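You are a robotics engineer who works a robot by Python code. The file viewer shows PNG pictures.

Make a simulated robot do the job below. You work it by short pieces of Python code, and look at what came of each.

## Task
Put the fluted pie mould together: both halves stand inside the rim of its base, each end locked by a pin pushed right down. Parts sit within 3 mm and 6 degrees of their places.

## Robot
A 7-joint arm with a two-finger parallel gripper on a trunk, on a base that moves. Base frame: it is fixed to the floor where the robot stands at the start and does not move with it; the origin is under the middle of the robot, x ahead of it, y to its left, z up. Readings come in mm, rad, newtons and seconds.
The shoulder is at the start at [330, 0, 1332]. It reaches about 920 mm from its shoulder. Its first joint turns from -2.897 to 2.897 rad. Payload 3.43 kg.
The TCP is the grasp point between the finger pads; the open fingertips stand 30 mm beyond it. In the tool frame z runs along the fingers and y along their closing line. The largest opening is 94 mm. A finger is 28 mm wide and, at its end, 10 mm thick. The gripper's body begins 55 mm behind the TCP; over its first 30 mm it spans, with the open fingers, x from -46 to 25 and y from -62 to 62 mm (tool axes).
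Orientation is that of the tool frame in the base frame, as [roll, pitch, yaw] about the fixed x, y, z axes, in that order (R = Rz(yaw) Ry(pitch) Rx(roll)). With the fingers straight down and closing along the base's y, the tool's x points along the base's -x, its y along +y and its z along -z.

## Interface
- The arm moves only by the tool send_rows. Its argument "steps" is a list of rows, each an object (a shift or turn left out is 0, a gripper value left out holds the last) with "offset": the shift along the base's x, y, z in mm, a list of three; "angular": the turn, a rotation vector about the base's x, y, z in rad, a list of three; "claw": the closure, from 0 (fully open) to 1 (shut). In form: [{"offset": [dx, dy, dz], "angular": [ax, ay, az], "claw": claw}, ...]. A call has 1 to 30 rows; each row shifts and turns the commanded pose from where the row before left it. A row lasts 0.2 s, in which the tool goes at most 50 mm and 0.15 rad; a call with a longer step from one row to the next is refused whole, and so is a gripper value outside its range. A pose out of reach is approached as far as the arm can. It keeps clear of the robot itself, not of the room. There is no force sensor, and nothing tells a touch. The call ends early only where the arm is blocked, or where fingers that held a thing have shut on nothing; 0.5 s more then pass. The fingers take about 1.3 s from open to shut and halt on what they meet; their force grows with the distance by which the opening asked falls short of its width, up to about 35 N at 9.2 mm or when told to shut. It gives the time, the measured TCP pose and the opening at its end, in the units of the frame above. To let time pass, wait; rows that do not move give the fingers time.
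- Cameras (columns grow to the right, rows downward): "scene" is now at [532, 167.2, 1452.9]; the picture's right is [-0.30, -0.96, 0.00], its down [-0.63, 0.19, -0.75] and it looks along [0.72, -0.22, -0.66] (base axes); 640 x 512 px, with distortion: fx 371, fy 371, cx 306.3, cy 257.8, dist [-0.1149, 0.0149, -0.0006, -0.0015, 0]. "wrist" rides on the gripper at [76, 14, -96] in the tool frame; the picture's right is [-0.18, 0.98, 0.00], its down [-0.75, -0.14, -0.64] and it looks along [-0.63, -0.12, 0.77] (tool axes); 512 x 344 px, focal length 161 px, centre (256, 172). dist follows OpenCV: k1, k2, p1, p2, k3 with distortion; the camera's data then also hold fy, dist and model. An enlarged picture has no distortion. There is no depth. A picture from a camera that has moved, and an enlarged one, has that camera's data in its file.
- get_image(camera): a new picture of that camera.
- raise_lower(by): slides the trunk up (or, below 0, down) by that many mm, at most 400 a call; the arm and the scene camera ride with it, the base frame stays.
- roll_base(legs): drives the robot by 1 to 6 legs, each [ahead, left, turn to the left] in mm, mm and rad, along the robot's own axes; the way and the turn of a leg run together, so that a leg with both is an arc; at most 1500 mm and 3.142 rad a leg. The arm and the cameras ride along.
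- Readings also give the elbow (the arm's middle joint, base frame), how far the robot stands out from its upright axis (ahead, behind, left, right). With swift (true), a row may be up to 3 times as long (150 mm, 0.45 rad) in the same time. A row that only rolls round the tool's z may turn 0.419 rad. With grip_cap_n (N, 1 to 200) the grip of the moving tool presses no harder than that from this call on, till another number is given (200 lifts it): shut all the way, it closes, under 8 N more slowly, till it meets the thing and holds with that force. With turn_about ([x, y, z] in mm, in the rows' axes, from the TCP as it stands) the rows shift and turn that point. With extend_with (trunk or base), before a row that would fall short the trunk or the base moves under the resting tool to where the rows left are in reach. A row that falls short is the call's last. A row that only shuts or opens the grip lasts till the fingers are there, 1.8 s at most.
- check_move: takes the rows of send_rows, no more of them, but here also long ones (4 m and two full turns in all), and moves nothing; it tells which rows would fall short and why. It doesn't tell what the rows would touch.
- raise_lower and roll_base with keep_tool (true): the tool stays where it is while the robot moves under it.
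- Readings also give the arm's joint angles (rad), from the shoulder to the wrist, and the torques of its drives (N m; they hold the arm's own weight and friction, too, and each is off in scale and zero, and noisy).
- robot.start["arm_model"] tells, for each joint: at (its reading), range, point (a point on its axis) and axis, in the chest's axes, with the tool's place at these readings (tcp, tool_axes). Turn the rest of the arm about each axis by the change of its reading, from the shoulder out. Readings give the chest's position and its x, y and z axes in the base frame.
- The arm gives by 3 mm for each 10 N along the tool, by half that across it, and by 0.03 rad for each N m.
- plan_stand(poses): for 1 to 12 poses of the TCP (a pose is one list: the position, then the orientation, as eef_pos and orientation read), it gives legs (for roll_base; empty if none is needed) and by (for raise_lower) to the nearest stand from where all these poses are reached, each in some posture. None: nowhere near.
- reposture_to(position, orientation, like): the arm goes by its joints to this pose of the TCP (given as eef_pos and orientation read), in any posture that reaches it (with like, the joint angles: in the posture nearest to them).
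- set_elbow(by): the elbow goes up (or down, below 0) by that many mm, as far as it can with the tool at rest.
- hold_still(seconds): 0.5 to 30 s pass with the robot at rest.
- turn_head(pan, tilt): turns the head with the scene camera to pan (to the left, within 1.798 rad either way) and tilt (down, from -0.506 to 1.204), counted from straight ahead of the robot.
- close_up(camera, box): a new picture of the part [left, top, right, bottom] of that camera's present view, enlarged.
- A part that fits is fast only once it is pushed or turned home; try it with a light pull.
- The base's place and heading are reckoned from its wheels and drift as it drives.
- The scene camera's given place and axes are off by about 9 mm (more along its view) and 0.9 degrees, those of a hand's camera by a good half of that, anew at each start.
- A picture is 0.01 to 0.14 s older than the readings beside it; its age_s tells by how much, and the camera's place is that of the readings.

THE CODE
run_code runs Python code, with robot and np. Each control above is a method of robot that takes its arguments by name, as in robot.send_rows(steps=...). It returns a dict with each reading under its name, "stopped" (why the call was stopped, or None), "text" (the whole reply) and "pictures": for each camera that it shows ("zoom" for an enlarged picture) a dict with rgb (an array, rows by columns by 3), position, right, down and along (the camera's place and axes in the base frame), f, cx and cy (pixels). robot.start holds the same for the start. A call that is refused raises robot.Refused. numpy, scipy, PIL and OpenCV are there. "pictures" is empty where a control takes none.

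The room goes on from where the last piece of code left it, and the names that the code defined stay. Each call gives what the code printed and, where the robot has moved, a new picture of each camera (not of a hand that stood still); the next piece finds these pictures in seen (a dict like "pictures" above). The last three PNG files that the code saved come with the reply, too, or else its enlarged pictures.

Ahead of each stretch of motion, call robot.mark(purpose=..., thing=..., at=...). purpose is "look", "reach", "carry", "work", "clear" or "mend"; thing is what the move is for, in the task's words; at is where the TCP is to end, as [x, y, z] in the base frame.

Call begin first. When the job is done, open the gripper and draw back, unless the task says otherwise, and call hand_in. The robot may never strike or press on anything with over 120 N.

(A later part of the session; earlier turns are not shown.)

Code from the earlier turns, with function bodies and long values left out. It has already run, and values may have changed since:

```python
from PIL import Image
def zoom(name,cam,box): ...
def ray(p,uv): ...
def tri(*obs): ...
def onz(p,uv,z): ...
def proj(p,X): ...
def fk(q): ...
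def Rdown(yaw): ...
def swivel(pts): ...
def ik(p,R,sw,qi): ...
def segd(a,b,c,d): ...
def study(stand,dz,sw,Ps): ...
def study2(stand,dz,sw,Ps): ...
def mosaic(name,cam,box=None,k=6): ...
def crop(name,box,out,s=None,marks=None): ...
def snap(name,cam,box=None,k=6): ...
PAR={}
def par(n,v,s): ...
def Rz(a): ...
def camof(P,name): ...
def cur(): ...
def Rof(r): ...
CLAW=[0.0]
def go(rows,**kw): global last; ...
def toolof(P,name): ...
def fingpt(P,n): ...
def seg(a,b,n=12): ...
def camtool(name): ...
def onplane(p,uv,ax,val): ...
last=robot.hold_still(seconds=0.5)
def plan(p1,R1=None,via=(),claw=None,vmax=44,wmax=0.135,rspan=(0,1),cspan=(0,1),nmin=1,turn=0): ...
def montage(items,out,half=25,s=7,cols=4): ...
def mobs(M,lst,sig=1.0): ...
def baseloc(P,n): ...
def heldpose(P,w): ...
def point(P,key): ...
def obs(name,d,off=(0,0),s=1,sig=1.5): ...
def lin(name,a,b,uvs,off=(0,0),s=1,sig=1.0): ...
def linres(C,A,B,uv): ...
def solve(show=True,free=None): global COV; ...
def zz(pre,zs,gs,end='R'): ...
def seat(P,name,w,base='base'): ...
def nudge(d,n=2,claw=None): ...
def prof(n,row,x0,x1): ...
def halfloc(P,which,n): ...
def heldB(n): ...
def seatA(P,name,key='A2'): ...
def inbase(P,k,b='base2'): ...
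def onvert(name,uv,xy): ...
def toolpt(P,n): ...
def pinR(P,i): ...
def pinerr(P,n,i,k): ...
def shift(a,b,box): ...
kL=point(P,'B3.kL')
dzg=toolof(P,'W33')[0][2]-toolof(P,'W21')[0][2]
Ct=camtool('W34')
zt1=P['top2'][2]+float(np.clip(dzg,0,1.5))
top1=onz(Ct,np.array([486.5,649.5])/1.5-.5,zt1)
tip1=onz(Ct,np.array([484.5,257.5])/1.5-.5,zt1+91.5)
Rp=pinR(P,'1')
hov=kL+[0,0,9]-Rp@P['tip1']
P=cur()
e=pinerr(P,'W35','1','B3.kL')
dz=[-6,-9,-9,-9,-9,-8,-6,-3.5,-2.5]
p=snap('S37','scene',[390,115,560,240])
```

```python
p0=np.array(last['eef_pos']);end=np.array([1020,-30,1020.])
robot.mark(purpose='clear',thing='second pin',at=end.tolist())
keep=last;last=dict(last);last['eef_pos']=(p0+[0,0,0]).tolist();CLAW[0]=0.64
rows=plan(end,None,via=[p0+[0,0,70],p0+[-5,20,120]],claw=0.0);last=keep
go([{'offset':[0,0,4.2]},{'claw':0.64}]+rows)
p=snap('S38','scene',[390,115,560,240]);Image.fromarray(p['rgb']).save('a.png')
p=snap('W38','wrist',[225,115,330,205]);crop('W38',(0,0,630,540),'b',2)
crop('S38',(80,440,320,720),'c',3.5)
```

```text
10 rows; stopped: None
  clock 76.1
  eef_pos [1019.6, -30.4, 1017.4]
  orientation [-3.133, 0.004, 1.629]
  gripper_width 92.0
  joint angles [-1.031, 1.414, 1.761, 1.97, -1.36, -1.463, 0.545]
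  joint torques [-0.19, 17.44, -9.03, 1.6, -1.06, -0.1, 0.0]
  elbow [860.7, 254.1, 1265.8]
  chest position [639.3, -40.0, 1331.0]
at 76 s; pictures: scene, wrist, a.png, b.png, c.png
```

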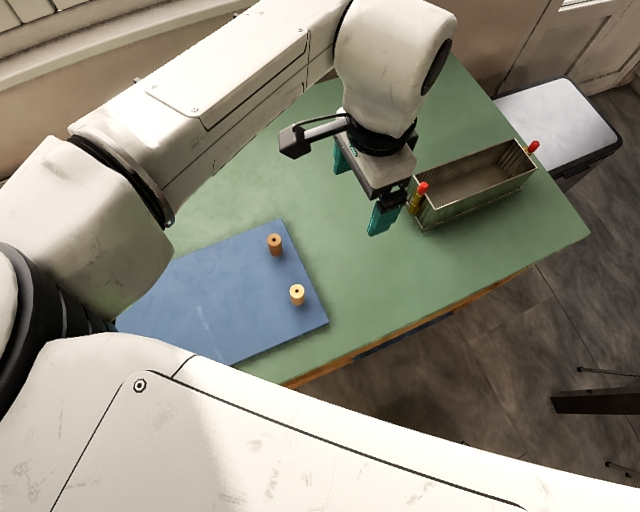

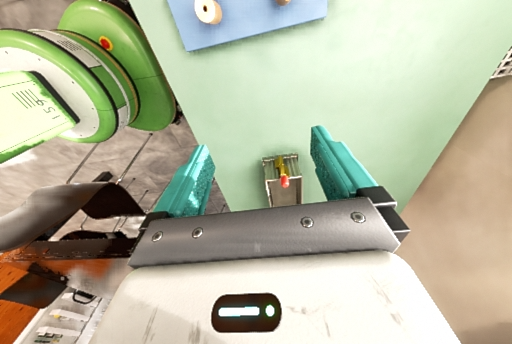

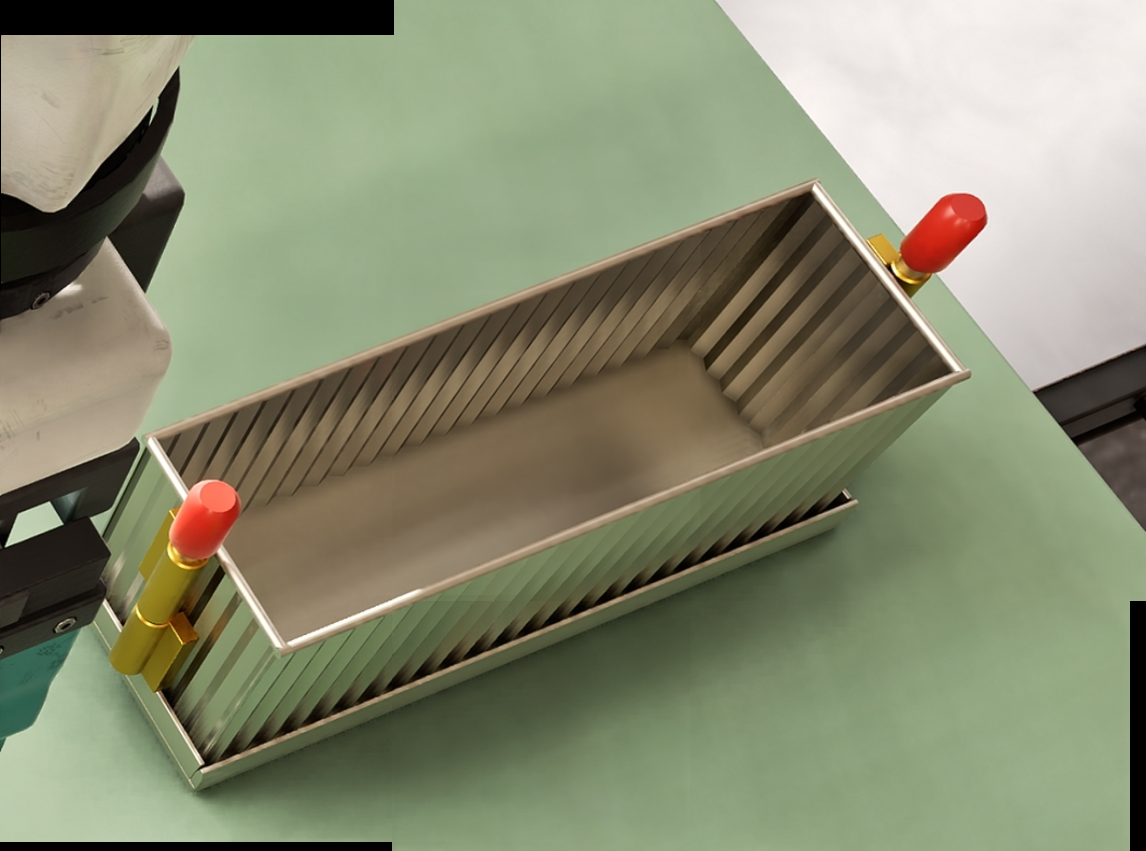

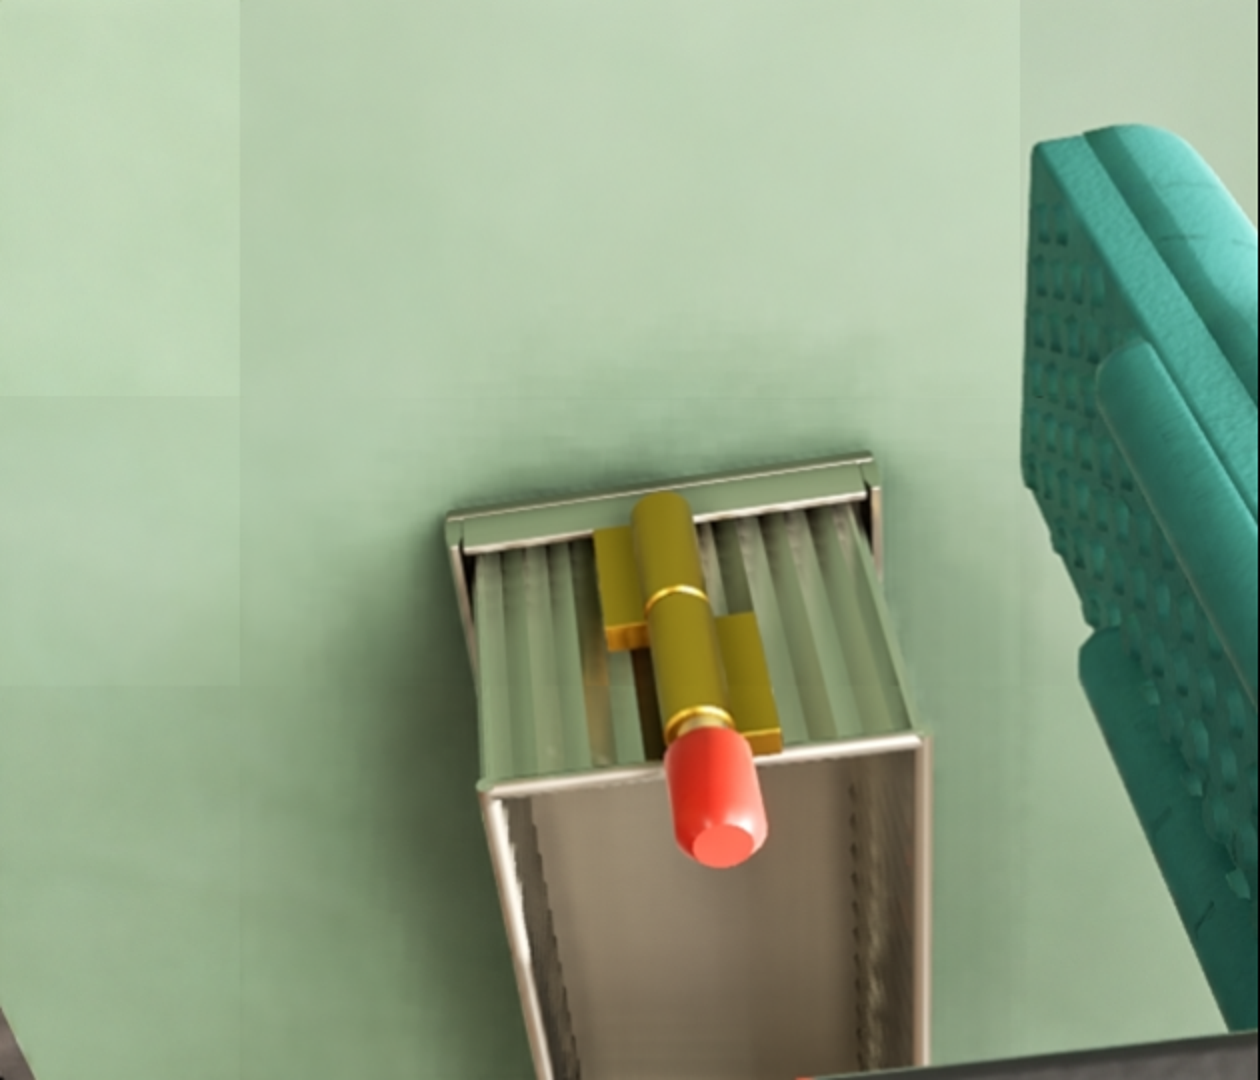

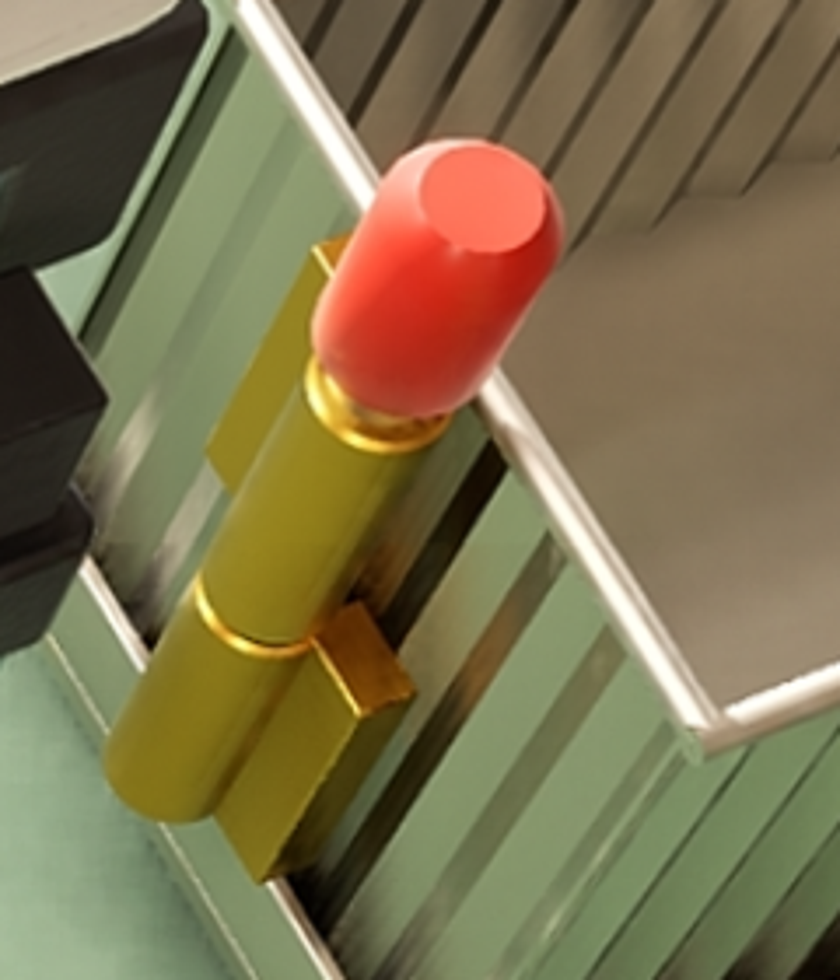

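```python
par('A4',PAR['A3'][0].copy(),np.array([2,2,.01]));par('B4',PAR['B3'][0].copy(),np.array([2,2,.01]));par('pL',kL+[0,0,28],10)
obs('S38',{'B4.cL':(152,439),'B4.cR':(814,186),'A4.cR':(285,648),'A4.cL':(962,376),'base2.tnL':(203,772),'base2.tnR':(857,501),'pL':(217.5,496)})
obs('W38',{'B4.cL':(922,742),'A4.cR':(488,794),'base2.tfL':(877,487),'base2.tnL':(452,546),'pL':(722,845)},(0,0),2)
solve(show=['A4','B4','base2','pL']);P=cur()
for k,off in(('A4',np.pi),('B4',0)):print(k,'offset',P[k][:2]-P['base2'][:2],'deg',np.degrees(P[k][2]-off-P['base2'][2]).round(2))
print('left pin top over knuckle',P['pL']-point(P,'B4.kL'))
print('right pin top over knuckle',onvert('S38',(967,208),point(P,'B4.kR')[:2])-point(P,'B4.kR'),'head+collar 27.7')
```

```text
base2 [1062.1237, -310.1534, 0.0584] +- [0.343, 0.398, 0.001]
A4 [1061.6829, -309.2812, 3.1984] +- [0.502, 0.567, 0.003]
B4 [1061.5242, -309.3164, 0.0554] +- [0.519, 0.583, 0.003]
pL [1055.1919, -181.4193, 890.505] +- [0.665, 1.147, 1.616]
rms 0.5934371797312825 0.6455911711832995
  big ('S2', 'base.ofL') [-0.21 -2.67]
A4 offset [-0.44  0.87] deg -0.09
B4 offset [-0.6   0.84] deg -0.18
left pin top over knuckle [ 0.71  0.84 27.94]
right pin top over knuckle [ 0.48  0.22 27.02] head+collar 27.7
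at 76 s; pictures: none, as the robot has not moved
```

Request:
hand_in()

```text
Handed in.
```

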